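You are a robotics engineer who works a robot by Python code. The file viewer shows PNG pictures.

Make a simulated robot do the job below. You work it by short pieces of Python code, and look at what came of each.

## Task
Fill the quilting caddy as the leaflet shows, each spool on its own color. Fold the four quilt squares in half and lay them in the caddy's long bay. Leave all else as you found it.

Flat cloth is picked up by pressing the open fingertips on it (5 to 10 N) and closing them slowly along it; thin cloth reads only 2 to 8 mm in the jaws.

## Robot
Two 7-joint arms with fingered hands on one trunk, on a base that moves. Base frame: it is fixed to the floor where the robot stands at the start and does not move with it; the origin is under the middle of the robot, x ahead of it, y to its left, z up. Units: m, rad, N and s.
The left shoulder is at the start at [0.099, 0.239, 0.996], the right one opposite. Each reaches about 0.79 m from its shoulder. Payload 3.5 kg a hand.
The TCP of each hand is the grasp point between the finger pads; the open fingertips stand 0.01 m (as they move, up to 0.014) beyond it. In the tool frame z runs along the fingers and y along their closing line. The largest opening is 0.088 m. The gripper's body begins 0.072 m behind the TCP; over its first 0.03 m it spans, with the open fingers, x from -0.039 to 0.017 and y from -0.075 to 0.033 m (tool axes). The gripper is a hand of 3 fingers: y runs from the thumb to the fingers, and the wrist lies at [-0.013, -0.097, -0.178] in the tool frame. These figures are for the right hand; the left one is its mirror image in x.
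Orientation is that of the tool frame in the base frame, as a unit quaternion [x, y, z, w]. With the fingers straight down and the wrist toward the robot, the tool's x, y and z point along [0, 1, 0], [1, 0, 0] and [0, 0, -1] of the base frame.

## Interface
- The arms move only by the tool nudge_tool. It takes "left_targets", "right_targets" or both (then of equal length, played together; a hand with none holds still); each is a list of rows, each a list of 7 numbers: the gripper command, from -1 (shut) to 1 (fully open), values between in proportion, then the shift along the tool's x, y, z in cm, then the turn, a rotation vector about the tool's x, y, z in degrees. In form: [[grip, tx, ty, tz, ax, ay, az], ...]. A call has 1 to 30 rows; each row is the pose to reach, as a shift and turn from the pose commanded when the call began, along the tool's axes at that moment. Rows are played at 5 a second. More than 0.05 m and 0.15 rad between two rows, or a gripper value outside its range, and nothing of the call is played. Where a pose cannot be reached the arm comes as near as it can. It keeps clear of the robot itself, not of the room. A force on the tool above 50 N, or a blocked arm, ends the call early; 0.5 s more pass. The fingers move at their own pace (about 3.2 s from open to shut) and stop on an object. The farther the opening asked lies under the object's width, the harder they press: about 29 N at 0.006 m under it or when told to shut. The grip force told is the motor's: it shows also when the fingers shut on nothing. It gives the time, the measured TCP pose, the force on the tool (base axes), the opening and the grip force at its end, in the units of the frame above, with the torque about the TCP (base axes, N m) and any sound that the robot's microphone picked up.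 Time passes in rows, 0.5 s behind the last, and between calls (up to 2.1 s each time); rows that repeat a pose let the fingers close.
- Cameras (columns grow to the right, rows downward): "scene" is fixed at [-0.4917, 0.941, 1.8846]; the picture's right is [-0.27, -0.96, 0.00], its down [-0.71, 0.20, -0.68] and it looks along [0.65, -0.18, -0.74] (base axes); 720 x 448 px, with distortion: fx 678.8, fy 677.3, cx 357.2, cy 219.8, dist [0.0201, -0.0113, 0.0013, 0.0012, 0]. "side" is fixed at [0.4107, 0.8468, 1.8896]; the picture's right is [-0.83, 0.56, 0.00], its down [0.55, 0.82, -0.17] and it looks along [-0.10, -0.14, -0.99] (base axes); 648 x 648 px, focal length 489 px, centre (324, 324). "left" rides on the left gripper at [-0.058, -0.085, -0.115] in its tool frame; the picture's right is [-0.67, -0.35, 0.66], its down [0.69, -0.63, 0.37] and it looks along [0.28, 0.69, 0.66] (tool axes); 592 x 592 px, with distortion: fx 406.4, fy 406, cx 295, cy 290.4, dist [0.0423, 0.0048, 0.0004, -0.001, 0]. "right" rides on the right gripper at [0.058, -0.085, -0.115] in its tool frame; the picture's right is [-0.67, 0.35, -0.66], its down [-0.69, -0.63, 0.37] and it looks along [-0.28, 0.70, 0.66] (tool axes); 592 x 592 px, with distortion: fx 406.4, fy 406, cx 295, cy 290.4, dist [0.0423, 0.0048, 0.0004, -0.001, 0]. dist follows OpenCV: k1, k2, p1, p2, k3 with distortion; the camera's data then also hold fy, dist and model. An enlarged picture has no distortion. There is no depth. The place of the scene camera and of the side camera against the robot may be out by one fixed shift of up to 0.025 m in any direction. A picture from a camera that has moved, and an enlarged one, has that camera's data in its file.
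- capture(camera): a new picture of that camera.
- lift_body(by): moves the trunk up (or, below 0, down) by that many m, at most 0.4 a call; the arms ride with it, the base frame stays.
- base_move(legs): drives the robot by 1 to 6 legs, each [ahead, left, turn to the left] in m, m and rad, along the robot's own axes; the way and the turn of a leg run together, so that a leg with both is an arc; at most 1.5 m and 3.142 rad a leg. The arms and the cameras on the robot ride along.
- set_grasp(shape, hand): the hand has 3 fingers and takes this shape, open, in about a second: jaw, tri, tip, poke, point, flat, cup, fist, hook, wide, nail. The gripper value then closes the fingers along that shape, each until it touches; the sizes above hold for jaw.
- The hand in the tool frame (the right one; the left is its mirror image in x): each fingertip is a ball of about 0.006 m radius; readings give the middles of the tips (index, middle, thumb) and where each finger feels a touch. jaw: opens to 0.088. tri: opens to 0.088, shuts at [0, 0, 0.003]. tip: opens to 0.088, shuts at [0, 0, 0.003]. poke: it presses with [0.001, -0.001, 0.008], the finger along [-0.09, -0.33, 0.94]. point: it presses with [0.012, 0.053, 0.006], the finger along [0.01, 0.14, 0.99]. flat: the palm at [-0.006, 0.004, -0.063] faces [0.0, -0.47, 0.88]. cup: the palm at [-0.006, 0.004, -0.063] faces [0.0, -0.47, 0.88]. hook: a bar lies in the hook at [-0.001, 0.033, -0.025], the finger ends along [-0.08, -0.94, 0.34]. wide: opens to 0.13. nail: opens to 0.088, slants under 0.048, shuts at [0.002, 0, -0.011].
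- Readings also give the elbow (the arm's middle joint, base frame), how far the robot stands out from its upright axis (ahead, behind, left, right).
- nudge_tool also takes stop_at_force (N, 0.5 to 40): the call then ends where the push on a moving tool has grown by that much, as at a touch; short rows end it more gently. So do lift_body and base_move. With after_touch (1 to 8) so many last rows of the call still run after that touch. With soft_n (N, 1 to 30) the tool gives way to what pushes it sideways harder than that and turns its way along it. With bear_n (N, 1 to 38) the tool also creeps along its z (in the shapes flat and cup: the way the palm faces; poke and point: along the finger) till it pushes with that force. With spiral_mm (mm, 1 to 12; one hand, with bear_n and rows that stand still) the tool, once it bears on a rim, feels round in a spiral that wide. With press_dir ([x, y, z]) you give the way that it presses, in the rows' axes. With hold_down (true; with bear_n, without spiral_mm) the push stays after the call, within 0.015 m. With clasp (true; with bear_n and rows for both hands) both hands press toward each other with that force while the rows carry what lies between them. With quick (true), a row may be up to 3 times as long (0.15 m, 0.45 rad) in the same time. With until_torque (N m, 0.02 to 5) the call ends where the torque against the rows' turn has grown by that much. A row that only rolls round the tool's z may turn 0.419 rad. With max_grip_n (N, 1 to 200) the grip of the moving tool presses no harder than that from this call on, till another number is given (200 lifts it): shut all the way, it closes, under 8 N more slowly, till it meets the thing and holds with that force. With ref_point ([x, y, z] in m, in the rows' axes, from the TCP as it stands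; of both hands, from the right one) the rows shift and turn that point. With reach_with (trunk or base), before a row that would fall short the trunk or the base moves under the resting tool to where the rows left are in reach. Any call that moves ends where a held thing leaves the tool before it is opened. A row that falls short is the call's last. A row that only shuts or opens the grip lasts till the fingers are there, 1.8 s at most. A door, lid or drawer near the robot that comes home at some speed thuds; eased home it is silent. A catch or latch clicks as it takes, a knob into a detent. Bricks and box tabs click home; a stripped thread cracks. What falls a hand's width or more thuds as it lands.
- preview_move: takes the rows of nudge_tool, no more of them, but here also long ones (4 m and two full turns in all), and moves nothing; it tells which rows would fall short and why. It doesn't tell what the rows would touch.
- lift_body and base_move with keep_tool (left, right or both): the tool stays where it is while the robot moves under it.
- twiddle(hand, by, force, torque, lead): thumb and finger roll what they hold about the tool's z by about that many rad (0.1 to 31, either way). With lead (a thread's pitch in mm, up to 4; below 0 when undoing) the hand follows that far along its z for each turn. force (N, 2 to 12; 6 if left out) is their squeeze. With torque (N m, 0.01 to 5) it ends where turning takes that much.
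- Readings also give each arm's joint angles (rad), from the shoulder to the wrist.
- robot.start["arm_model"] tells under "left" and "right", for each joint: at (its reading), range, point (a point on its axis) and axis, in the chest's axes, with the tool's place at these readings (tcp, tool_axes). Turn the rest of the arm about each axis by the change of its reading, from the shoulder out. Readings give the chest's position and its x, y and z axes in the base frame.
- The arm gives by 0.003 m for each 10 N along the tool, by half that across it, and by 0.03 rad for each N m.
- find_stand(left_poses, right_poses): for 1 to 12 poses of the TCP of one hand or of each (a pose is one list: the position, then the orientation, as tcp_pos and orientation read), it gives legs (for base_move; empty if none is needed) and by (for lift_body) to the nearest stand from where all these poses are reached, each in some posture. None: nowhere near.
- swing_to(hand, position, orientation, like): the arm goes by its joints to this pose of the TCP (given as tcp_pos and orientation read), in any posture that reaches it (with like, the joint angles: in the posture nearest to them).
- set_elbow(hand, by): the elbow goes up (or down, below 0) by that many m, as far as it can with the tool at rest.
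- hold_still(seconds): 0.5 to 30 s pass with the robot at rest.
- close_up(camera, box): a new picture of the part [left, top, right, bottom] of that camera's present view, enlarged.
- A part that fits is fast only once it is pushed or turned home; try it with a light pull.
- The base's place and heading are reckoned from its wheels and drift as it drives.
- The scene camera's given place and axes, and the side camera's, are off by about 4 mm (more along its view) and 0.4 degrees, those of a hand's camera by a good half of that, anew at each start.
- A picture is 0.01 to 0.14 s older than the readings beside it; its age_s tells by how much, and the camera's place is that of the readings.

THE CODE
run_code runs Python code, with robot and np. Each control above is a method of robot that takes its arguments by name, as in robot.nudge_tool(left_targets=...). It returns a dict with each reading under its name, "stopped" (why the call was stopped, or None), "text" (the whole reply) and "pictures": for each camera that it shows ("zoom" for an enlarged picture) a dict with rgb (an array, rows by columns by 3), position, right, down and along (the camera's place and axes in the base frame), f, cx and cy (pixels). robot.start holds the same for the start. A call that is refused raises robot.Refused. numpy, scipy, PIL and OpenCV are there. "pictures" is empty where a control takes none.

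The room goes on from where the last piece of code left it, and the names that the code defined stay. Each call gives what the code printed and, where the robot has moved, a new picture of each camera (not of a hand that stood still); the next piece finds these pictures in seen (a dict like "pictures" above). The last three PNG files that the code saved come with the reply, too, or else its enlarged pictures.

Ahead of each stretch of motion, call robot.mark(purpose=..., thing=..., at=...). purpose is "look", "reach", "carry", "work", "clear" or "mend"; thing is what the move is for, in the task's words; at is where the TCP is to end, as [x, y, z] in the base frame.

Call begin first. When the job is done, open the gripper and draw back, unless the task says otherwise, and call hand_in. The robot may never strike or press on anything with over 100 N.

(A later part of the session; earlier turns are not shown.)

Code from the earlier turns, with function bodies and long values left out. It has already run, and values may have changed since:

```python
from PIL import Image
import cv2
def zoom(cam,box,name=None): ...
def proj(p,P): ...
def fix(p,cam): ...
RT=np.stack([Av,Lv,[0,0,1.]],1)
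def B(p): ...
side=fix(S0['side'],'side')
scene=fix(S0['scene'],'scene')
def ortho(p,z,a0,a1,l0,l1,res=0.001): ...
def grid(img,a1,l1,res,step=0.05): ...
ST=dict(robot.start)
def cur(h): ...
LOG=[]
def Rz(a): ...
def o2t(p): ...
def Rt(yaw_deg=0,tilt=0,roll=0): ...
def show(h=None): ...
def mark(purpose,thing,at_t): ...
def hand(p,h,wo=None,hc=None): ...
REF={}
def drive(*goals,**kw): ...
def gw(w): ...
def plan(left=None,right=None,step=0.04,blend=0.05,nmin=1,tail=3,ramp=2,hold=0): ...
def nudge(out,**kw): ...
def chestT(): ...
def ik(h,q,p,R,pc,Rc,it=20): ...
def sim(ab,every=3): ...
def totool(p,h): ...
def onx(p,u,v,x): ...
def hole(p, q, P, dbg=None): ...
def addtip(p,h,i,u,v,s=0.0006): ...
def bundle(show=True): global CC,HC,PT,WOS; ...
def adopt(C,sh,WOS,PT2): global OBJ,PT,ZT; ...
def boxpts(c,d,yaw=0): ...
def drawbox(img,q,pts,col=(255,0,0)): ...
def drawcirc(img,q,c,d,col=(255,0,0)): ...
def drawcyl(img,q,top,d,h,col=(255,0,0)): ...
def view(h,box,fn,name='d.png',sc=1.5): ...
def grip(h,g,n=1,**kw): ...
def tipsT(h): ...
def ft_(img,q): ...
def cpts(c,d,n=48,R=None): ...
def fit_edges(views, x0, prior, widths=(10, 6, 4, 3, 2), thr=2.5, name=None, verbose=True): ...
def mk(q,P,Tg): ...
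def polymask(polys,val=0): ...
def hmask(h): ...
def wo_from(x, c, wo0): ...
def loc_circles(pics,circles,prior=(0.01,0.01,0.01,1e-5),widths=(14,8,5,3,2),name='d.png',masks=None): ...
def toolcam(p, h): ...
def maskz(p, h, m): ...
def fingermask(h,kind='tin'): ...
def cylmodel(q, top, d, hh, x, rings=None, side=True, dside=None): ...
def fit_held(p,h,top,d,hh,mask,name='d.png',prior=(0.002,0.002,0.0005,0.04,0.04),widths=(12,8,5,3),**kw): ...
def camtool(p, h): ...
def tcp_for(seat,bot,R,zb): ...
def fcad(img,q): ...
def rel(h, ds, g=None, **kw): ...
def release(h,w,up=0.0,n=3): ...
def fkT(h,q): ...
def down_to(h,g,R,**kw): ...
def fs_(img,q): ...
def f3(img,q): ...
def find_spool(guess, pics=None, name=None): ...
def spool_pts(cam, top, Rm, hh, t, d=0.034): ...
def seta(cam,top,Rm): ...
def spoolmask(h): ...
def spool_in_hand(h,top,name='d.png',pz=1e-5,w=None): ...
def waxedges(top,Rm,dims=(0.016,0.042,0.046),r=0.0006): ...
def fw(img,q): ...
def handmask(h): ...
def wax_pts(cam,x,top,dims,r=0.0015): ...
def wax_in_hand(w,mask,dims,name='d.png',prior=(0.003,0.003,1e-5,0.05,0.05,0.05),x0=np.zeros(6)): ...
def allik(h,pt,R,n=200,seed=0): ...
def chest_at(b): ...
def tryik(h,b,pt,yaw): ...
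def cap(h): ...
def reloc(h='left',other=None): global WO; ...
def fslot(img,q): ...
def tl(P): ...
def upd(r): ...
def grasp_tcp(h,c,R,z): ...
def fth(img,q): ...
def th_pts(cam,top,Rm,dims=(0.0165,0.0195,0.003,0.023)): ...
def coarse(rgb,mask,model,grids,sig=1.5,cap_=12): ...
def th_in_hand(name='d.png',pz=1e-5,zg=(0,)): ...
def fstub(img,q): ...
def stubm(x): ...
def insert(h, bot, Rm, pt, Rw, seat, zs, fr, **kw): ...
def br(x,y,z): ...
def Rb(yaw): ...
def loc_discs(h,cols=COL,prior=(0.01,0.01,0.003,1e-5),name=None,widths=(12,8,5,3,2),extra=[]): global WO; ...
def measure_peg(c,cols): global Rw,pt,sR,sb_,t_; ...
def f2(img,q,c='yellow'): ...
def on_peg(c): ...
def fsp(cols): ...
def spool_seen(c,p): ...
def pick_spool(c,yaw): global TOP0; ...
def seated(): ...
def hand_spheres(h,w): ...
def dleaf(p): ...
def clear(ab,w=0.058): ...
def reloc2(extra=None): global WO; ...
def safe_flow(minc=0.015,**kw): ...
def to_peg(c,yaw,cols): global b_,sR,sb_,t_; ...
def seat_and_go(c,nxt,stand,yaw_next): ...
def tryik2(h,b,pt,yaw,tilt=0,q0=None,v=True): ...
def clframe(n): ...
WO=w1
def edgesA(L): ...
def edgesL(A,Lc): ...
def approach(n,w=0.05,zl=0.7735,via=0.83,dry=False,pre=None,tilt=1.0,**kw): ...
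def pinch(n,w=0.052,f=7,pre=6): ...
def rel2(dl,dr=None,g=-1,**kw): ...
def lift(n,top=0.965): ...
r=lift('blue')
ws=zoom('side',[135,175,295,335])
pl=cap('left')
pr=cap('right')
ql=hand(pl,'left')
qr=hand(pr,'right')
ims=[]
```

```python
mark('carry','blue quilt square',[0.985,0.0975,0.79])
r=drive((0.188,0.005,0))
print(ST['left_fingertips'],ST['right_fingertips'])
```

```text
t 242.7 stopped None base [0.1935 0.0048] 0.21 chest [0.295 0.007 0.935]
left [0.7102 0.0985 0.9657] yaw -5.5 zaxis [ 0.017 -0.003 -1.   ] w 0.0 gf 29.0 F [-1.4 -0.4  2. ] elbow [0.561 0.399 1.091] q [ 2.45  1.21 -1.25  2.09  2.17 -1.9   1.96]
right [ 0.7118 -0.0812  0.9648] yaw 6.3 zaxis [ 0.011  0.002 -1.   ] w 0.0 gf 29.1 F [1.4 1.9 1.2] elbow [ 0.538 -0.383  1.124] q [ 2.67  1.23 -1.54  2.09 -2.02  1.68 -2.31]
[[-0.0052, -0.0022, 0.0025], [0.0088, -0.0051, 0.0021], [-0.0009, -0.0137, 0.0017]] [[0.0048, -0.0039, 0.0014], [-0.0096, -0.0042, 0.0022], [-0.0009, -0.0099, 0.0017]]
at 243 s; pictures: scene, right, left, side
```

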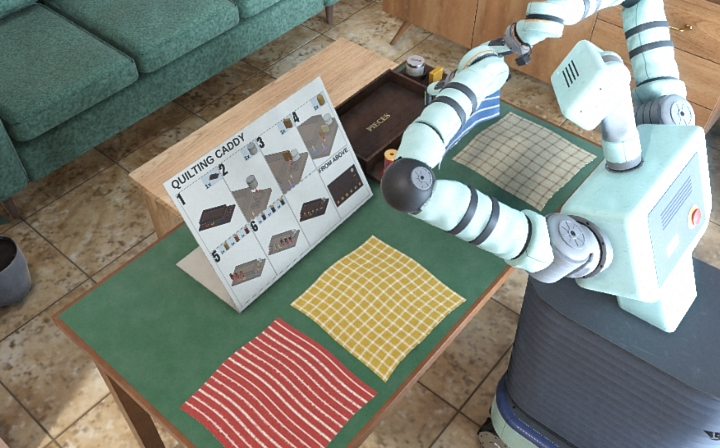

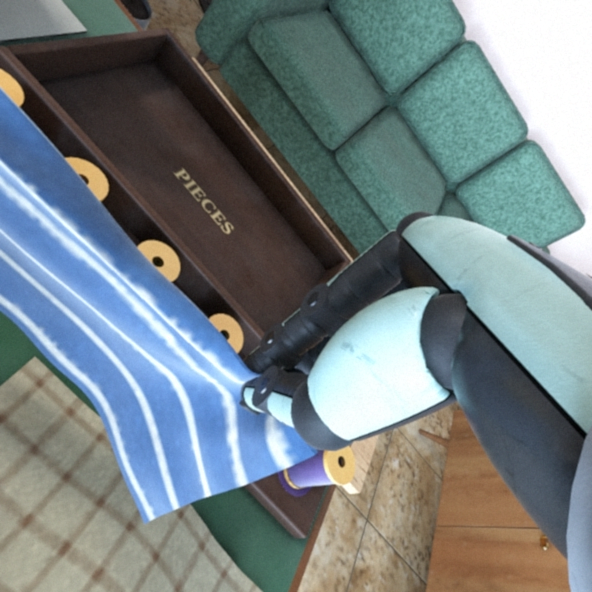

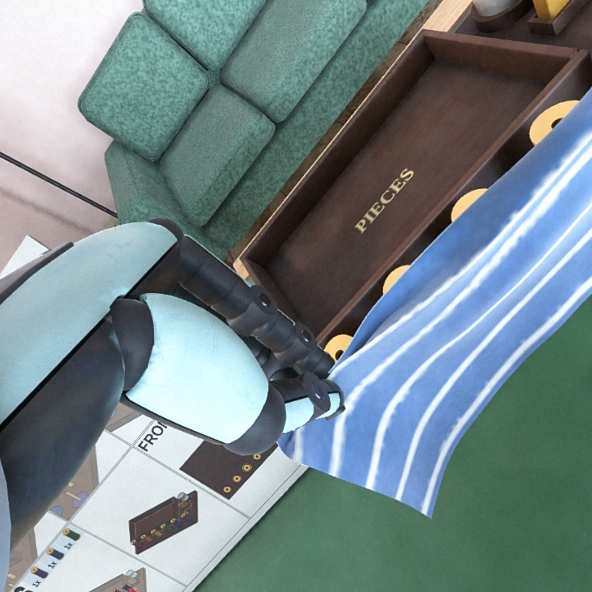

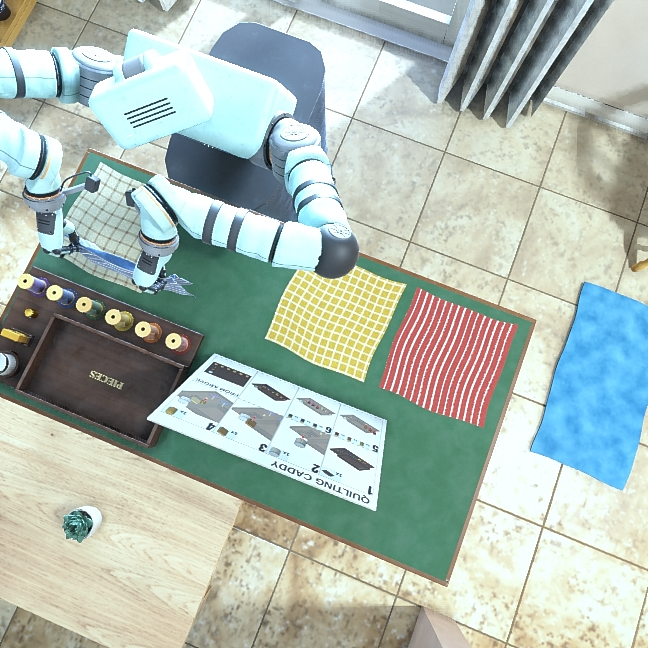

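```python
print({k:np.round(v,4).tolist() for k,v in OBJ.items() if not k.startswith('cl_')});print(REF.keys())
pl=cap('left');pr=cap('right')
ims=[grid(ortho(q,0.81,0.76,1.08,-0.26,0.24,0.001),1.08,0.24,0.001) for q in(hand(pl,'left'),hand(pr,'right'),side,scene)]
Image.fromarray(np.vstack([np.hstack(ims[:2]),np.hstack(ims[2:])])).save('o.png')
```

```text
{'disc_red': [0.8067, 0.1274, 0.7751], 'disc_orange': [0.8068, 0.0552, 0.7751], 'disc_yellow': [0.8067, -0.0169, 0.7751], 'disc_green': [0.8069, -0.089, 0.7751], 'disc_blue': [0.807, -0.1609, 0.7751], 'disc_purple': [0.807, -0.2331, 0.7751], 'tip_purple': [0.8078, -0.2336, 0.8151], 'tip_blue': [0.8074, -0.1615, 0.8152], 'tip_green': [0.8073, -0.0892, 0.8152], 'tip_yellow': [0.807, -0.0169, 0.8151], 'tip_orange': [0.8075, 0.0551, 0.8151], 'tip_red': [0.8069, 0.1275, 0.8152], 'tip_stub': [0.8703, -0.2142, 0.7937], 'sp_blue': [1.0139, 0.6767, 0.814], 'sp_purple': [1.0117, 0.7701, 0.814], 'sp_green': [0.9511, 0.8013, 0.814], 'sp_orange': [0.8317, 0.6983, 0.814], 'sp_yellow': [0.9002, 0.7453, 0.814], 'sp_red': [0.772, 0.6888, 0.814], 'tin': [0.9111, 0.7358, 0.805], 'wax': [0.7794, 0.7591, 0.805], 'thimble': [0.7593, 0.4745, 0.782], 'slot': [0.9278, -0.2145, 0.7887], 'ring': [0.9947, -0.2141, 0.7887]}
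dict_keys(['cloth'])
at 247 s; pictures: o.png
```

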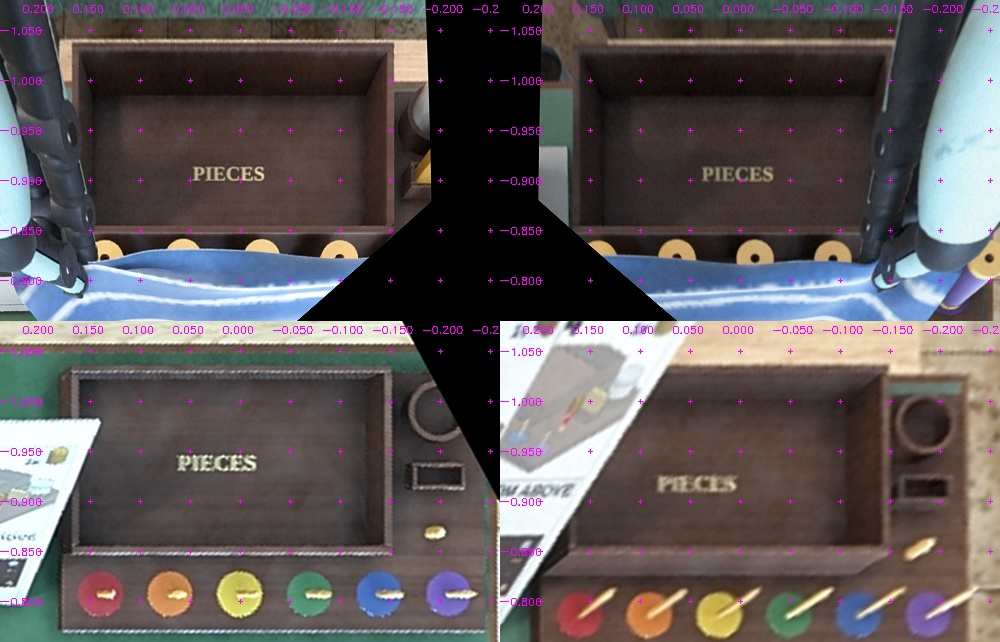

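```python
LB=0.0075
def two(path,sep=0.18,Lc=LB,yaw=(-6,6),tilt=0,g=-1):
    L=[];R=[]
    for p in path:
        t=p[2] if len(p)>2 else tilt;gg=p[3] if len(p)>3 else g
        L.append(([p[0],Lc+sep/2,p[1]],Rt(yaw[0],t),gg));R.append(([p[0],Lc-sep/2,p[1]],Rt(yaw[1],t),gg))
    return dict(left=L,right=R)
for t in(0,-10,-20):
    W=two([(0.895,0.965,0),(0.899,0.90,0),(0.93,0.855,t/2),(0.965,0.815,t),(0.988,0.79,t)])
    out,ab=plan(**W,step=0.03,blend=0.03);print(t,robot.preview_move(**out)['text']);clear(ab)
    if t==0:sim(ab)
```

```text
0 every row is in reach
left fingertips at the last pose, as now bent (base frame): [[0.782, 0.586, 0.787], [0.774, 0.598, 0.787], [0.77, 0.585, 0.787]]
right fingertips at the last pose, as now bent (base frame): [[0.868, 0.439, 0.789], [0.876, 0.427, 0.788], [0.867, 0.431, 0.788]]
left leaflet clearance (np.float64(0.026), 15, 12) lowest elbow 0.94 end q [ 1.96  0.66 -1.2   0.93  1.53 -1.33  1.03]
right leaflet clearance (np.float64(0.21), 14, 13) lowest elbow 0.98 end q [ 2.12  0.69 -1.59  0.94 -2.    1.13 -2.72]
left 0 [0.72  0.098 0.966] elbow [0.567 0.397 1.085] q [ 2.42  1.2  -1.25  2.06  2.14 -1.89  1.93] err 0.000
left 3 [0.795 0.098 0.965] elbow [0.593 0.377 1.064] q [ 2.32  1.1  -1.23  1.78  2.02 -1.85  1.7 ] err 0.000
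left 6 [0.879 0.098 0.963] elbow [0.621 0.337 1.044] q [ 2.25  0.94 -1.19  1.4   1.9  -1.78  1.42] err 0.000
left 9 [0.908 0.097 0.888] elbow [0.634 0.336 1.003] q [ 2.1   0.9  -1.2   1.38  1.73 -1.62  1.36] err 0.000
left 12 [0.96  0.097 0.821] elbow [0.649 0.307 0.963] q [ 1.99  0.76 -1.21  1.14  1.58 -1.43  1.17] err 0.000
left 15 [0.988 0.097 0.79 ] elbow [0.655 0.28  0.945] q [ 1.96  0.66 -1.2   0.93  1.53 -1.33  1.03] err 0.000
right 0 [ 0.721 -0.081  0.965] elbow [ 0.545 -0.38   1.121] q [ 2.65  1.21 -1.55  2.05 -2.03  1.67 -2.33] err 0.000
right 3 [ 0.796 -0.082  0.965] elbow [ 0.569 -0.359  1.11 ] q [ 2.58  1.12 -1.59  1.78 -2.03  1.58 -2.48] err 0.000
right 6 [ 0.88  -0.082  0.963] elbow [ 0.6   -0.32   1.094] q [ 2.49  0.97 -1.6   1.4  -1.99  1.49 -2.68] err 0.000
right 9 [ 0.908 -0.082  0.887] elbow [ 0.62  -0.318  1.057] q [ 2.34  0.93 -1.61  1.39 -2.05  1.34 -2.58] err 0.000
right 12 [ 0.96  -0.082  0.821] elbow [ 0.644 -0.289  1.011] q [ 2.2   0.79 -1.61  1.14 -2.04  1.2  -2.64] err 0.000
right 15 [ 0.988 -0.082  0.79 ] elbow [ 0.654 -0.264  0.984] q [ 2.12  0.69 -1.59  0.94 -2.    1.13 -2.72] err 0.000
-10 right hand would fall short: row 15, 16 (row 15: joint 7 at its end (1 is at the shoulder); short by 0.01 m and 0.0 rad; another posture of the arm reaches the last pose; with reach_with the robot looks for a place from which the rows are in reach)
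left fingertips at the last pose, as now bent (base frame): [[0.782, 0.586, 0.788], [0.773, 0.598, 0.788], [0.77, 0.585, 0.79]]
right fingertips at the last pose, as now bent (base frame): [[0.868, 0.439, 0.789], [0.875, 0.427, 0.788], [0.867, 0.431, 0.789]]
left leaflet clearance (np.float64(0.028), 14, 12) lowest elbow 0.96 end q [ 2.04  0.47 -1.18  0.49  1.74 -1.46  0.8 ]
right leaflet clearance (np.float64(0.208), 13, 13) lowest elbow 0.98 end q [ 2.17  0.49 -1.72  0.51 -1.68  1.29 -2.97]
-20 left hand would fall short: row 14, 15, 16 (row 14: the arm is stretched; short by 0.021 m and 0.017 rad; no clear posture reaches the last pose from here; it does with the base 0.1 m ahead and 0.0 to the left; it does with the tool turned by [0.227, -0.471, 0.0] rad about the base axes; with reach_with the robot looks for a place from which the rows are in reach)
right hand would fall short: row 13, 14, 15, 16 (row 13: joint 7 at its end (1 is at the shoulder); short by 0.023 m and 0.087 rad; no clear posture reaches the last pose from here; it does with the base 0.1 m ahead and 0.0 to the left; it does with the tool turned by [0.506, -0.087, -0.122] rad about the base axes; with reach_with the robot looks for a place from which the rows are in reach)
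left fingertips at the last pose, as now bent (base frame): [[0.782, 0.586, 0.788], [0.773, 0.598, 0.789], [0.77, 0.585, 0.792]]
right fingertips at the last pose, as now bent (base frame): [[0.868, 0.439, 0.79], [0.875, 0.427, 0.789], [0.867, 0.431, 0.791]]
left leaflet clearance (np.float64(0.031), 13, 12) lowest elbow 0.96 end q [ 2.04  0.45 -1.12  0.46  1.81 -1.66  0.84]
right leaflet clearance (np.float64(0.205), 12, 13) lowest elbow 0.96 end q [ 2.2   0.47 -1.84  0.46 -1.5   1.43 -2.97]
at 248 s; pictures: scene, side
```

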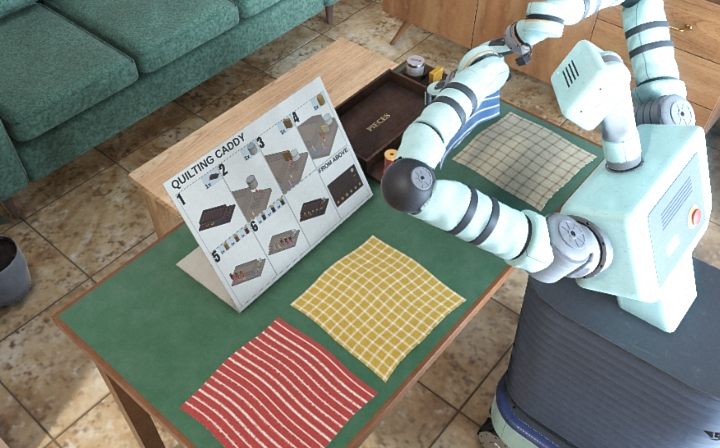

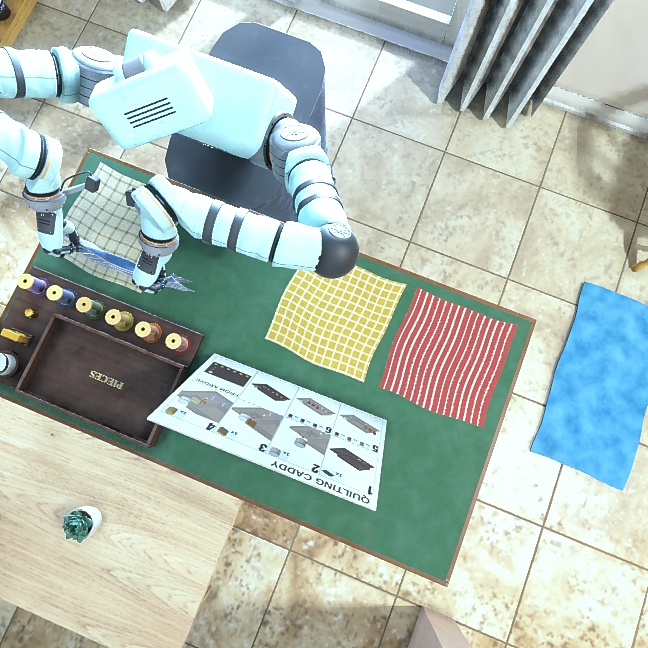

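```python
mark('carry','blue quilt square',[0.988,0.0975,0.79])
r=safe_flow(**two([(0.893,0.965),(0.898,0.903)],yaw=(-5.6,6.2),tilt=1),step=0.028,blend=0.025,ramp=3,tail=3)
```

```text
left leaflet clearance (np.float64(0.073), 11, 10) lowest elbow 1.01 end q [ 2.13  0.92 -1.2   1.44  1.75 -1.65  1.41]
right leaflet clearance (np.float64(0.246), 11, 13) lowest elbow 1.07 end q [ 2.38  0.96 -1.61  1.44 -2.06  1.37 -2.57]
rows 12
t 251.0 stopped None base [0.1933 0.0049] 0.33 chest [0.297 0.007 0.935]
left [0.8986 0.0973 0.9024] yaw -5.5 zaxis [ 0.015 -0.004 -1.   ] w 0.0 gf 29.2 F [-2.8 -1.1  0.3] elbow [0.627 0.344 1.015] q [ 2.14  0.93 -1.21  1.45  1.75 -1.66  1.42]
right [ 0.8988 -0.0822  0.9023] yaw 6.3 zaxis [ 0.016  0.008 -1.   ] w 0.0 gf 29.3 F [ 1.1 -1.   0.3] elbow [ 0.61  -0.327  1.067] q [ 2.38  0.98 -1.6   1.46 -2.06  1.37 -2.57]
at 251 s; pictures: scene, right, left, side
```

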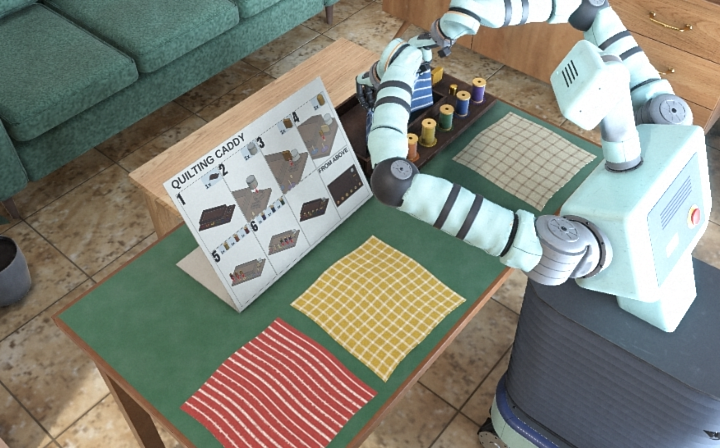

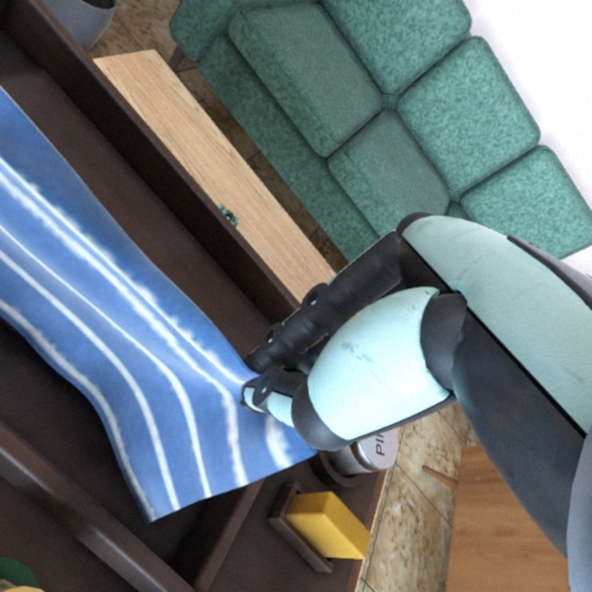

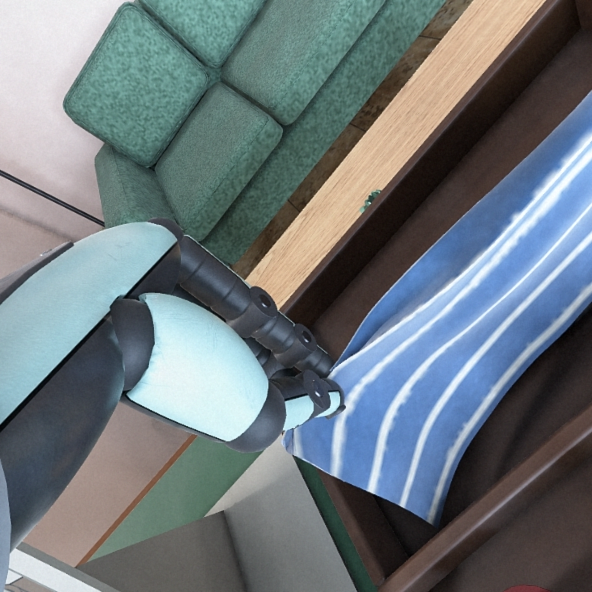

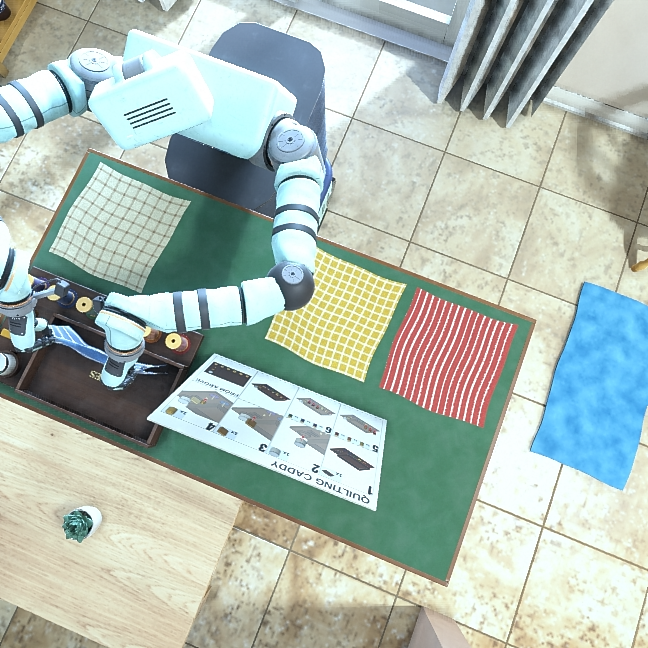

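```python
r=safe_flow(**two([(0.899,0.886),(0.932,0.856),(0.966,0.822),(0.988,0.793)],yaw=(-5.6,6.2),tilt=0),step=0.016,blend=0.012,ramp=2,tail=2,stop_at_force=None) if False else safe_flow(**two([(0.899,0.886),(0.932,0.856),(0.966,0.822),(0.988,0.793)],yaw=(-5.6,6.2),tilt=0),step=0.016,blend=0.012,ramp=2,tail=2)
```

```text
left leaflet clearance (np.float64(0.027), 11, 12) lowest elbow 0.95 end q [ 1.97  0.67 -1.21  0.94  1.54 -1.33  1.05]
right leaflet clearance (np.float64(0.21), 10, 13) lowest elbow 0.98 end q [ 2.13  0.7  -1.58  0.95 -2.01  1.14 -2.73]
rows 12
t 254.9 stopped None base [0.1933 0.0049] 0.33 chest [0.297 0.007 0.935]
left [0.9885 0.0973 0.7939] yaw -5.5 zaxis [ 0.001 -0.002 -1.   ] w 0.0 gf 29.5 F [-3.1  0.4  1.5] elbow [0.653 0.284 0.949] q [ 1.97  0.67 -1.2   0.96  1.53 -1.35  1.07]
right [ 0.9881 -0.0836  0.7931] yaw 6.3 zaxis [ 0.004 -0.002 -1.   ] w 0.0 gf 29.5 F [1.7 1.5 1.3] elbow [ 0.65 -0.27  0.99] q [ 2.13  0.72 -1.59  0.98 -2.02  1.14 -2.71]
at 255 s; pictures: scene, right, left, side
```

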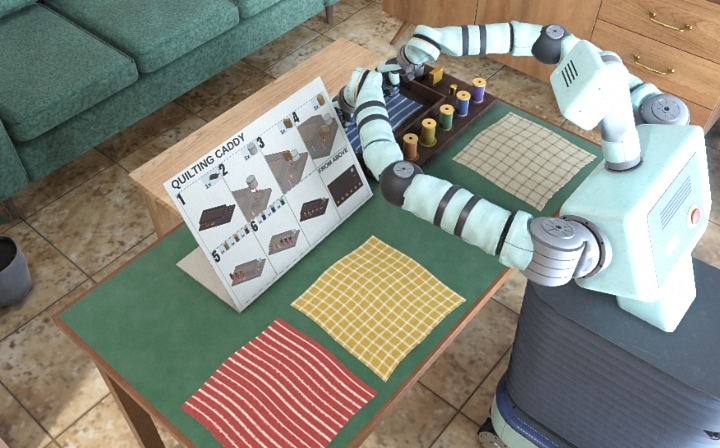

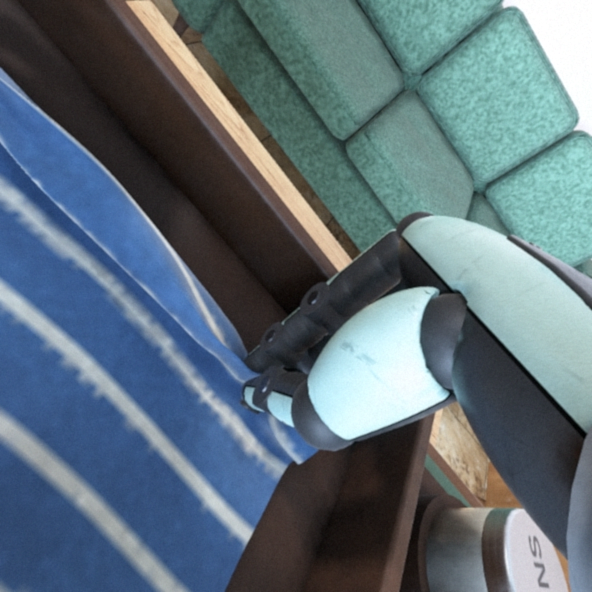

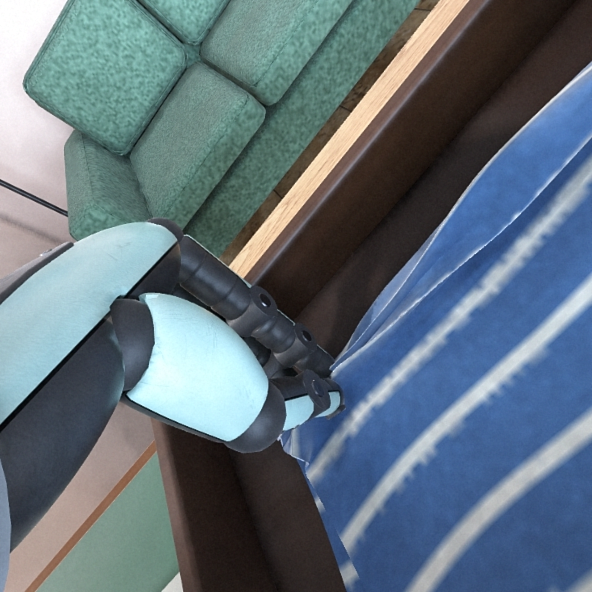

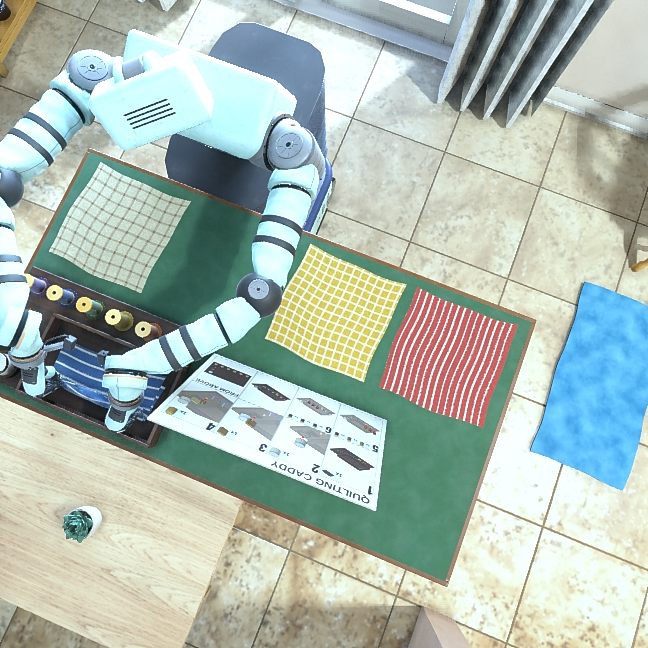

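```python
def baypic(z=0.779,name='o.png',cams=('side','scene')):
    ims=[]
    for cam,box in(('side',[0,290,190,480]),('scene',[320,40,500,200])):
        if cam not in cams:continue
        w=zoom(cam,box);q=fix(w,cam);ims.append(grid(ortho(q,z,0.83,1.06,-0.19,0.20,0.0004),1.06,0.20,0.0004))
    Image.fromarray(np.vstack(ims)).save(name)
baypic()
```

```text
at 255 s; pictures: o.png
```

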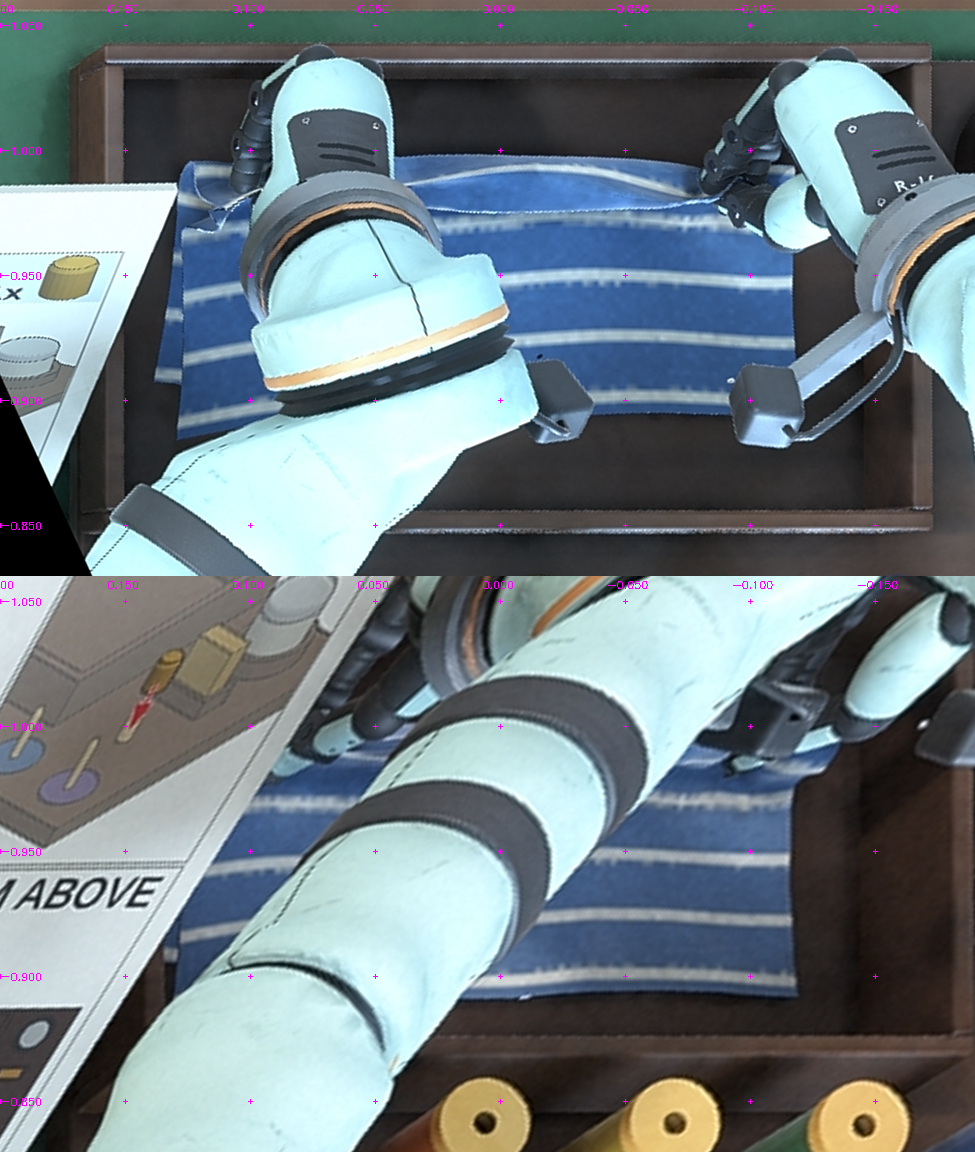

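```python
w=zoom('left',[160,220,400,460]);q=toolcam(w,'left')
# warp on to the finger's mid plane x=-0.005 (tool)
yy=np.arange(-0.06,0.06,0.0002);zz=np.arange(-0.08,0.02,0.0002);Y,Z=np.meshgrid(yy,zz)
uv=proj(q,np.stack([np.full(Y.size,-0.005),Y.ravel(),Z.ravel()],1)).astype(np.float32)
im=cv2.remap(w['rgb'],uv[:,0].reshape(Y.shape),uv[:,1].reshape(Y.shape),cv2.INTER_CUBIC);im=np.clip(im.astype(float)*1.5,0,255).astype(np.uint8)
for y in np.arange(-0.05,0.06,0.01):
    for z in np.arange(-0.07,0.02,0.01):cv2.drawMarker(im,(int((y+0.06)/0.0002),int((z+0.08)/0.0002)),(255,0,255) if abs(y)>1e-6 and abs(z)>1e-6 else(255,255,0),cv2.MARKER_CROSS,7)
Image.fromarray(cv2.resize(im,None,fx=1.5,fy=1.5)).save('f.png')
```

```text
at 255 s; pictures: f.png
```

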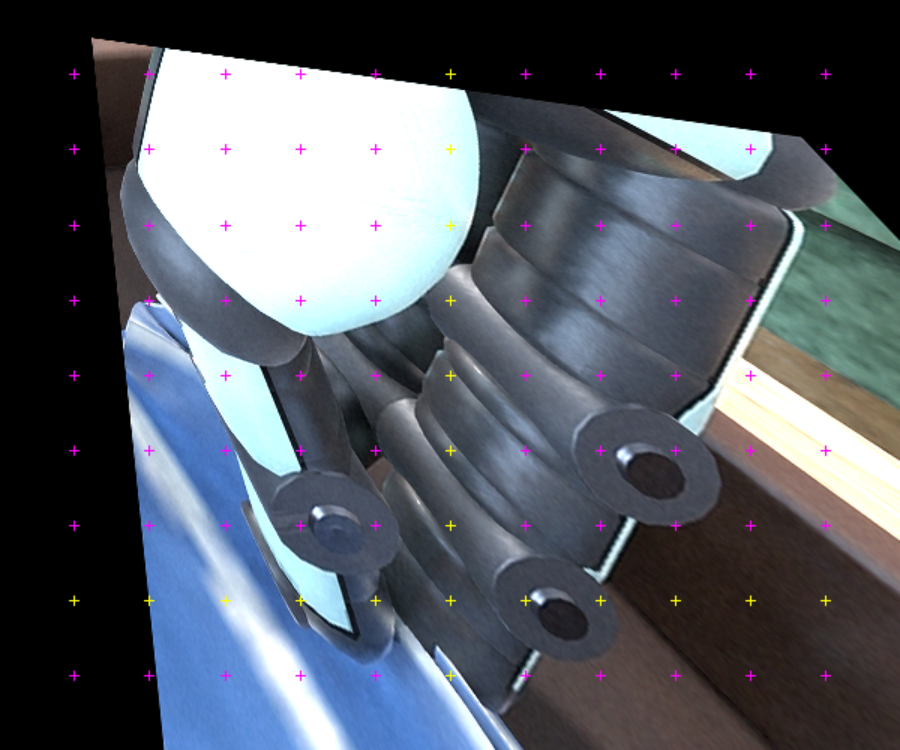

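```python
mark('work','blue quilt square',[1.011,0.0975,0.795])
r=safe_flow(**two([(1.000,0.797,4),(1.011,0.795,8)],yaw=(-5.6,6.2)),step=0.012,blend=0.008,ramp=1,tail=1,stop_at_force=7)
baypic(cams=('side',))
```

```text
left leaflet clearance (np.float64(0.024), 3, 12) lowest elbow 0.94 end q [ 1.95  0.67 -1.21  0.96  1.37 -1.18  1.06]
right leaflet clearance (np.float64(0.211), 0, 13) lowest elbow 0.98 end q [ 2.1   0.7  -1.58  0.97 -2.12  1.   -2.59]
{'stopped in row 5 (right hand)': "the force on the tool changed by as much as was asked; the commanded pose now lies on the row's line, as far along as the tool got"}
rows 5
t 256.9 stopped stopped in row 5 (right hand): the force on the tool changed by as much as was asked; the commanded pose now lies on the row's line, as far along as the tool got base [0.1933 0.0049] 0.33 chest [0.295 0.007 0.935]
left [1.0091 0.0974 0.7963] yaw -5.6 zaxis [ 0.137 -0.011 -0.99 ] w 0.0 gf 29.2 F [-3.4 -0.5  1.6] elbow [0.652 0.288 0.943] q [ 1.95  0.68 -1.21  0.98  1.37 -1.2   1.08]
right [ 1.009  -0.0822  0.797 ] yaw 5.8 zaxis [ 0.142  0.015 -0.99 ] w 0.0 gf 28.7 F [-4.4  2.7  2.8] elbow [ 0.651 -0.272  0.984] q [ 2.11  0.72 -1.59  1.   -2.13  1.01 -2.57]
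Traceback (most recent call last):
  File "code119", line 2, in <module>
    r=safe_flow(**two([(1.000,0.797,4),(1.011,0.795,8)],yaw=(-5.6,6.2)),step=0.012,blend=0.008,ramp=1,tail=1,stop_at_force=7)
  File "code89", line 8, in safe_flow
    r=flow(**kw);assert ST['stopped'] is None;return r
                        ^^^^^^^^^^^^^^^^^^^^^
AssertionError
at 257 s; pictures: scene, right, left, side
```

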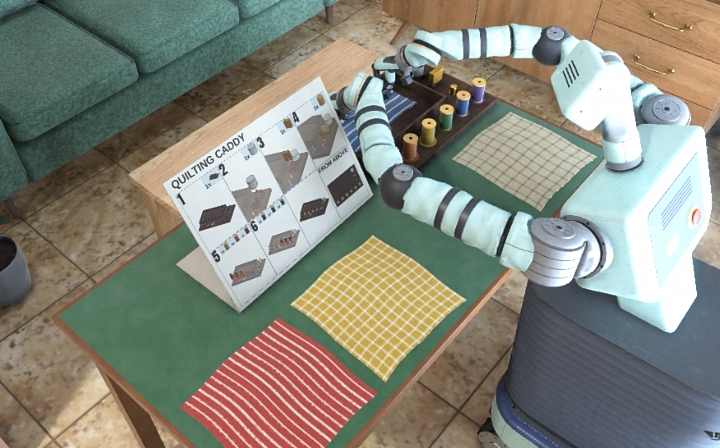

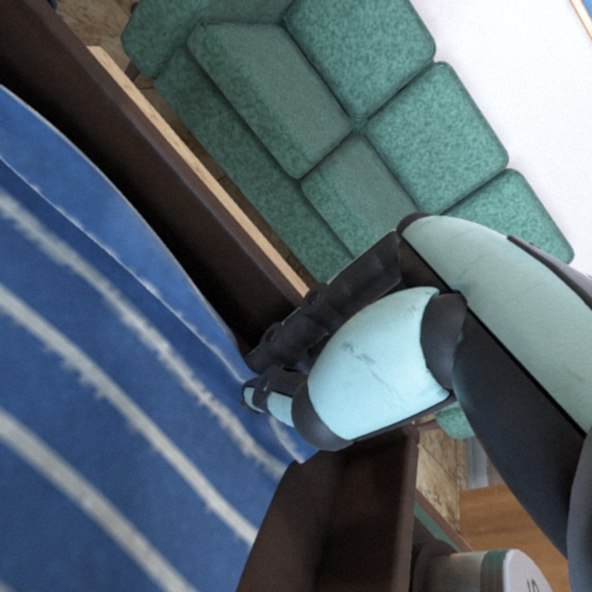

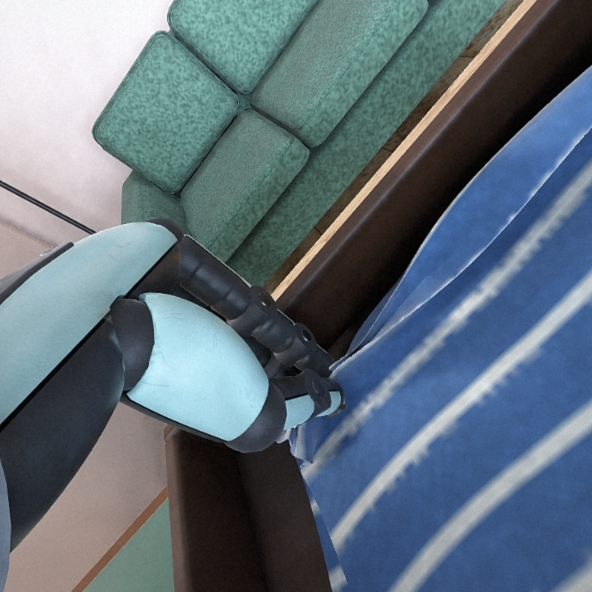

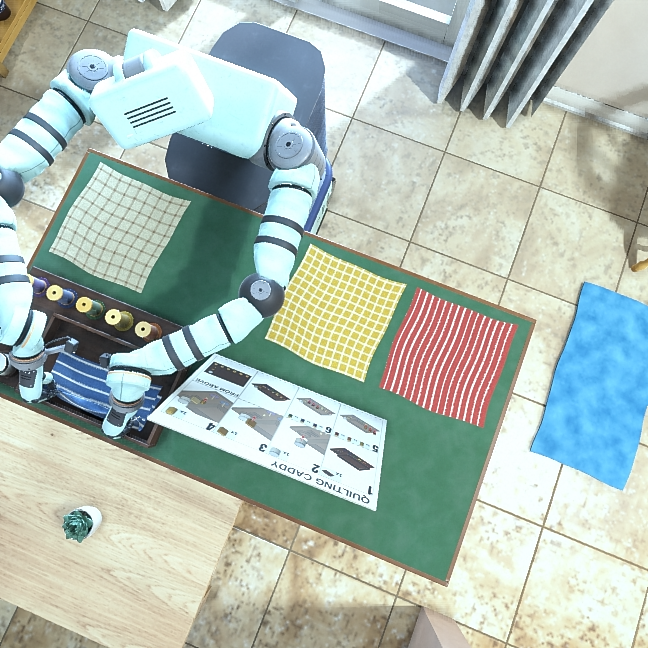

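```python
baypic(cams=('side',));w=zoom('left',[270,60,592,382]);Image.fromarray(w['rgb']).save('l.png');w=zoom('left',[240,340,400,500]);Image.fromarray(w['rgb']).save('l2.png')
print({k:v for k,v in LOG[-1].items() if 'touch' in k or 'force' in k})
```

```text
{'left_ft_force': [-2.5, -2.3, 1.6], 'left_grasp_force': 29.2, 'left_touch': [None, [0.0108, 0.0196, -0.012], None], 'right_ft_force': [-5.2, -0.2, 2.8], 'right_grasp_force': 28.7, 'right_touch': [None, [-0.01, 0.0186, -0.0121], None]}
at 257 s; pictures: o.png, l.png, l2.png
```

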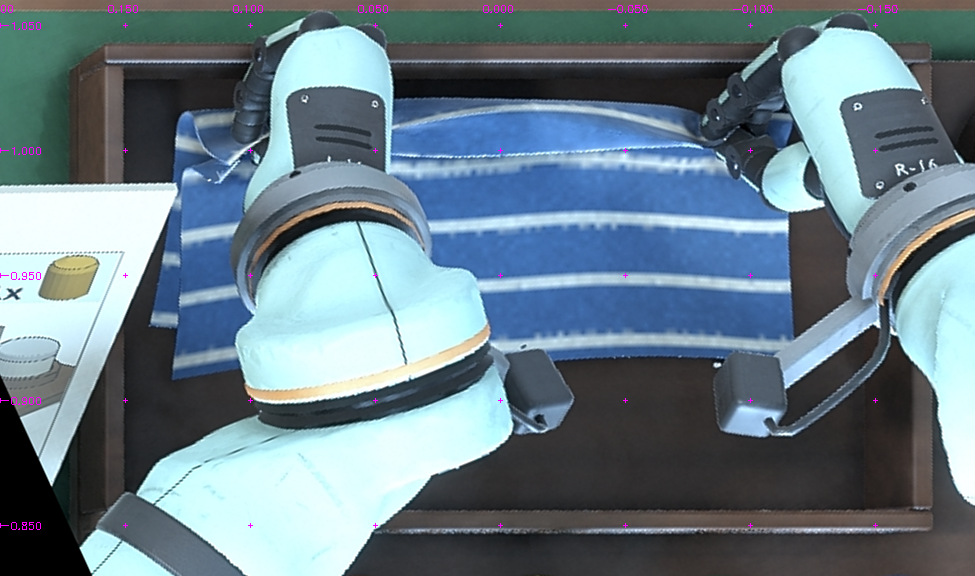

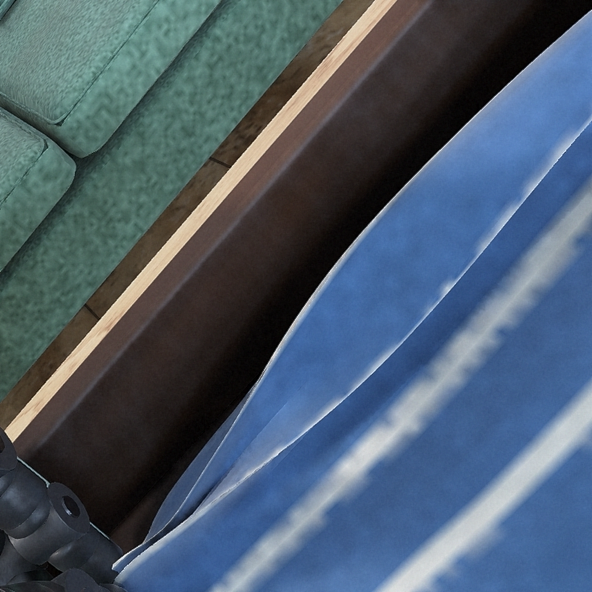

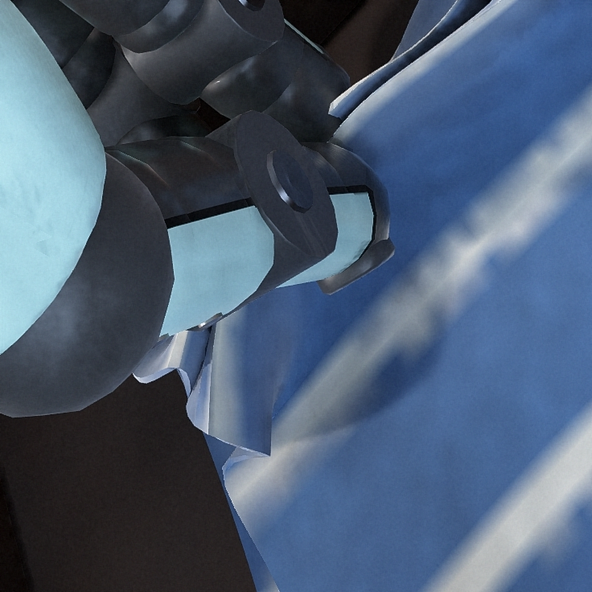

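```python
W=two([(1.004,0.815,8),(1.008,0.905,12),(1.008,0.892,12),(0.975,0.868,12),(0.935,0.828,12),(0.908,0.794,12)],yaw=(-5.6,6.0))
out,ab=plan(**W,step=0.02,blend=0.012);print(robot.preview_move(**out)['text']);clear(ab);sim(ab,2)
# hand body against the spool tops and near wall at the end
for h in ab:
    p,R=ab[h][-1]
    for c,r_ in hand_spheres(h,0.015):
        x=o2t(p+R@c);print(h,x.round(3),r_,'spool gap %.3f'%(np.hypot(max(0,x[0]-0.826,0.788-x[0]),max(0,x[2]-0.83))-r_),'wall gap %.3f'%(np.hypot(max(0,x[0]-0.856,0.849-x[0]),max(0,x[2]-0.81))-r_))
    break
```

```text
every row is in reach
left fingertips at the last pose, as now bent (base frame): [[0.713, 0.546, 0.791], [0.704, 0.557, 0.791], [0.702, 0.544, 0.788]]
right fingertips at the last pose, as now bent (base frame): [[0.8, 0.398, 0.792], [0.808, 0.386, 0.791], [0.799, 0.389, 0.79]]
left leaflet clearance (np.float64(0.025), 0, 12) lowest elbow 0.94 end q [ 1.88  0.96 -1.25  1.67  1.23 -1.38  1.58]
right leaflet clearance (np.float64(0.211), 0, 13) lowest elbow 0.98 end q [ 2.17  0.98 -1.67  1.67 -2.5   1.14 -2.08]
left 0 [1.007 0.097 0.802] elbow [0.654 0.287 0.944] q [ 1.95  0.68 -1.21  0.97  1.37 -1.2   1.07] err 0.000
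left 2 [1.005 0.097 0.833] elbow [0.653 0.29  0.958] q [ 1.99  0.7  -1.19  1.    1.4  -1.25  1.08] err 0.000
left 4 [1.006 0.097 0.871] elbow [0.652 0.288 0.975] q [ 2.05  0.71 -1.17  0.98  1.43 -1.29  1.07] err 0.000
left 6 [1.007 0.097 0.894] elbow [0.65  0.288 0.985] q [ 2.07  0.72 -1.17  0.99  1.43 -1.3   1.07] err 0.000
left 8 [0.978 0.097 0.87 ] elbow [0.644 0.32  0.975] q [ 2.02  0.82 -1.19  1.23  1.39 -1.33  1.24] err 0.000
left 10 [0.951 0.097 0.844] elbow [0.638 0.342 0.966] q [ 1.97  0.88 -1.22  1.42  1.34 -1.35  1.38] err 0.000
left 12 [0.926 0.097 0.816] elbow [0.632 0.359 0.955] q [ 1.92  0.93 -1.24  1.57  1.28 -1.37  1.5 ] err 0.000
left 14 [0.911 0.097 0.798] elbow [0.629 0.367 0.948] q [ 1.89  0.95 -1.25  1.65  1.24 -1.38  1.57] err 0.000
left 15 [0.908 0.097 0.794] elbow [0.629 0.368 0.946] q [ 1.88  0.96 -1.25  1.67  1.23 -1.38  1.58] err 0.000
right 0 [ 1.007 -0.082  0.803] elbow [ 0.653 -0.271  0.984] q [ 2.12  0.71 -1.59  0.99 -2.12  1.01 -2.58] err 0.000
right 2 [ 1.005 -0.082  0.834] elbow [ 0.65  -0.274  1.   ] q [ 2.17  0.74 -1.58  1.01 -2.11  1.05 -2.61] err 0.000
right 4 [ 1.007 -0.082  0.871] elbow [ 0.646 -0.273  1.016] q [ 2.22  0.75 -1.57  0.99 -2.09  1.08 -2.65] err 0.000
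right 6 [ 1.006 -0.082  0.893] elbow [ 0.643 -0.275  1.026] q [ 2.25  0.76 -1.57  1.   -2.09  1.1  -2.65] err 0.000
right 8 [ 0.978 -0.082  0.87 ] elbow [ 0.636 -0.303  1.027] q [ 2.24  0.85 -1.6   1.24 -2.2   1.1  -2.46] err 0.000
right 10 [ 0.951 -0.082  0.844] elbow [ 0.631 -0.323  1.024] q [ 2.22  0.92 -1.63  1.43 -2.3   1.11 -2.31] err 0.000
right 12 [ 0.925 -0.082  0.816] elbow [ 0.627 -0.337  1.018] q [ 2.2   0.96 -1.66  1.58 -2.41  1.12 -2.17] err 0.000
right 14 [ 0.911 -0.082  0.798] elbow [ 0.626 -0.343  1.013] q [ 2.17  0.98 -1.67  1.66 -2.48  1.14 -2.09] err 0.000
right 15 [ 0.908 -0.082  0.794] elbow [ 0.626 -0.344  1.012] q [ 2.17  0.98 -1.67  1.67 -2.5   1.14 -2.08] err 0.000
left [0.922 0.091 0.794] 0.007 spool gap 0.089 wall gap 0.059
left [0.923 0.105 0.794] 0.007 spool gap 0.090 wall gap 0.060
left [0.895 0.099 0.788] 0.008 spool gap 0.061 wall gap 0.031
left [0.931 0.089 0.807] 0.009 spool gap 0.096 wall gap 0.066
left [0.933 0.106 0.807] 0.009 spool gap 0.098 wall gap 0.068
left [0.934 0.087 0.83 ] 0.011 spool gap 0.097 wall gap 0.070
left [0.936 0.108 0.83 ] 0.011 spool gap 0.099 wall gap 0.072
left [0.884 0.1   0.802] 0.011 spool gap 0.047 wall gap 0.017
left [0.859 0.102 0.835] 0.018 spool gap 0.015 wall gap 0.007
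left [0.912 0.101 0.872] 0.028 spool gap 0.068 wall gap 0.055
left [0.869 0.109 0.888] 0.035 spool gap 0.037 wall gap 0.044
left [0.819 0.119 0.912] 0.055 spool gap 0.027 wall gap 0.051
left [0.778 0.123 0.948] 0.06 spool gap 0.058 wall gap 0.095
left [0.78  0.047 0.898] 0.025 spool gap 0.043 wall gap 0.087
left [0.794 0.078 0.908] 0.02 spool gap 0.058 wall gap 0.093
at 257 s; pictures: scene, side
```

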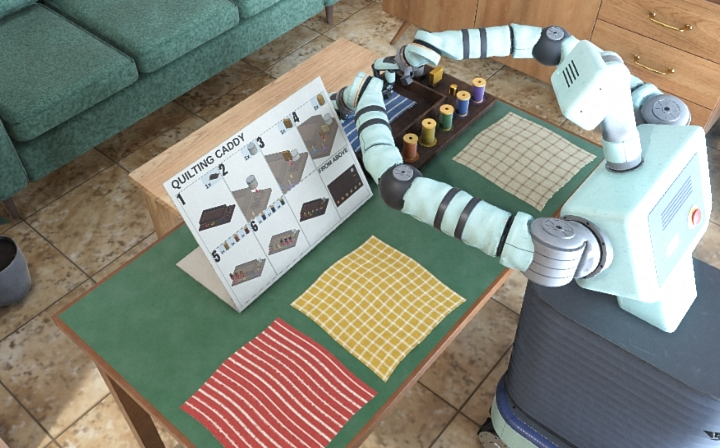

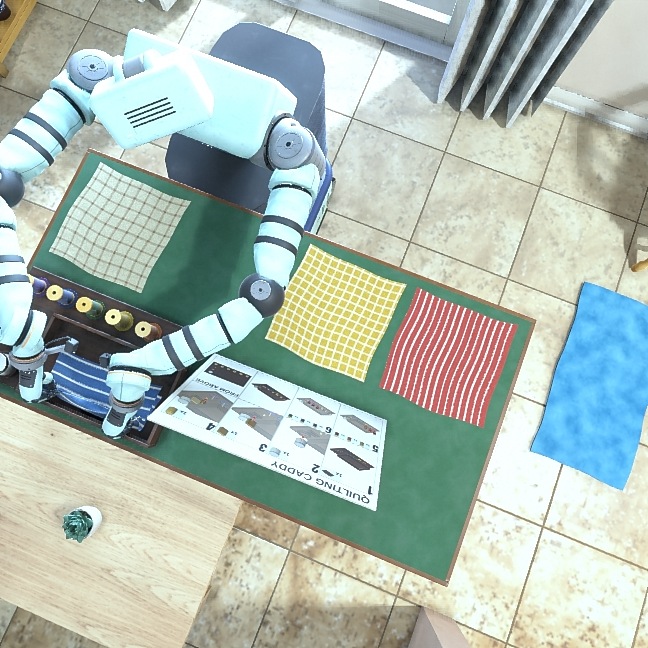

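```python
mark('mend','blue quilt square',[0.912,0.0975,0.794])
r=safe_flow(**two([(1.004,0.815,8),(1.008,0.902,10)],yaw=(-5.6,6.0)),step=0.022,blend=0.012,ramp=2,tail=2)
baypic(z=0.785,cams=('side',))
```

```text
left leaflet clearance (np.float64(0.025), 0, 12) lowest elbow 0.94 end q [ 2.1   0.69 -1.15  0.9   1.49 -1.34  1.02]
right leaflet clearance (np.float64(0.211), 0, 13) lowest elbow 0.98 end q [ 2.27  0.72 -1.56  0.91 -2.04  1.14 -2.75]
rows 7
t 258.7 stopped None base [0.1933 0.0049] 0.33 chest [0.297 0.007 0.935]
left [1.0098 0.0971 0.9003] yaw -5.6 zaxis [ 0.163 -0.014 -0.986] w 0.0 gf 29.1 F [-2.8  1.8  0.4] elbow [0.649 0.275 0.991] q [ 2.1   0.68 -1.12  0.9   1.48 -1.37  1.02]
right [ 1.0105 -0.0831  0.9008] yaw 6.3 zaxis [ 0.156  0.015 -0.988] w 0.0 gf 28.7 F [1.9 2.  0.6] elbow [ 0.64  -0.26   1.033] q [ 2.28  0.72 -1.57  0.9  -2.01  1.15 -2.78]
at 259 s; pictures: scene, right, left, side, o.png
```

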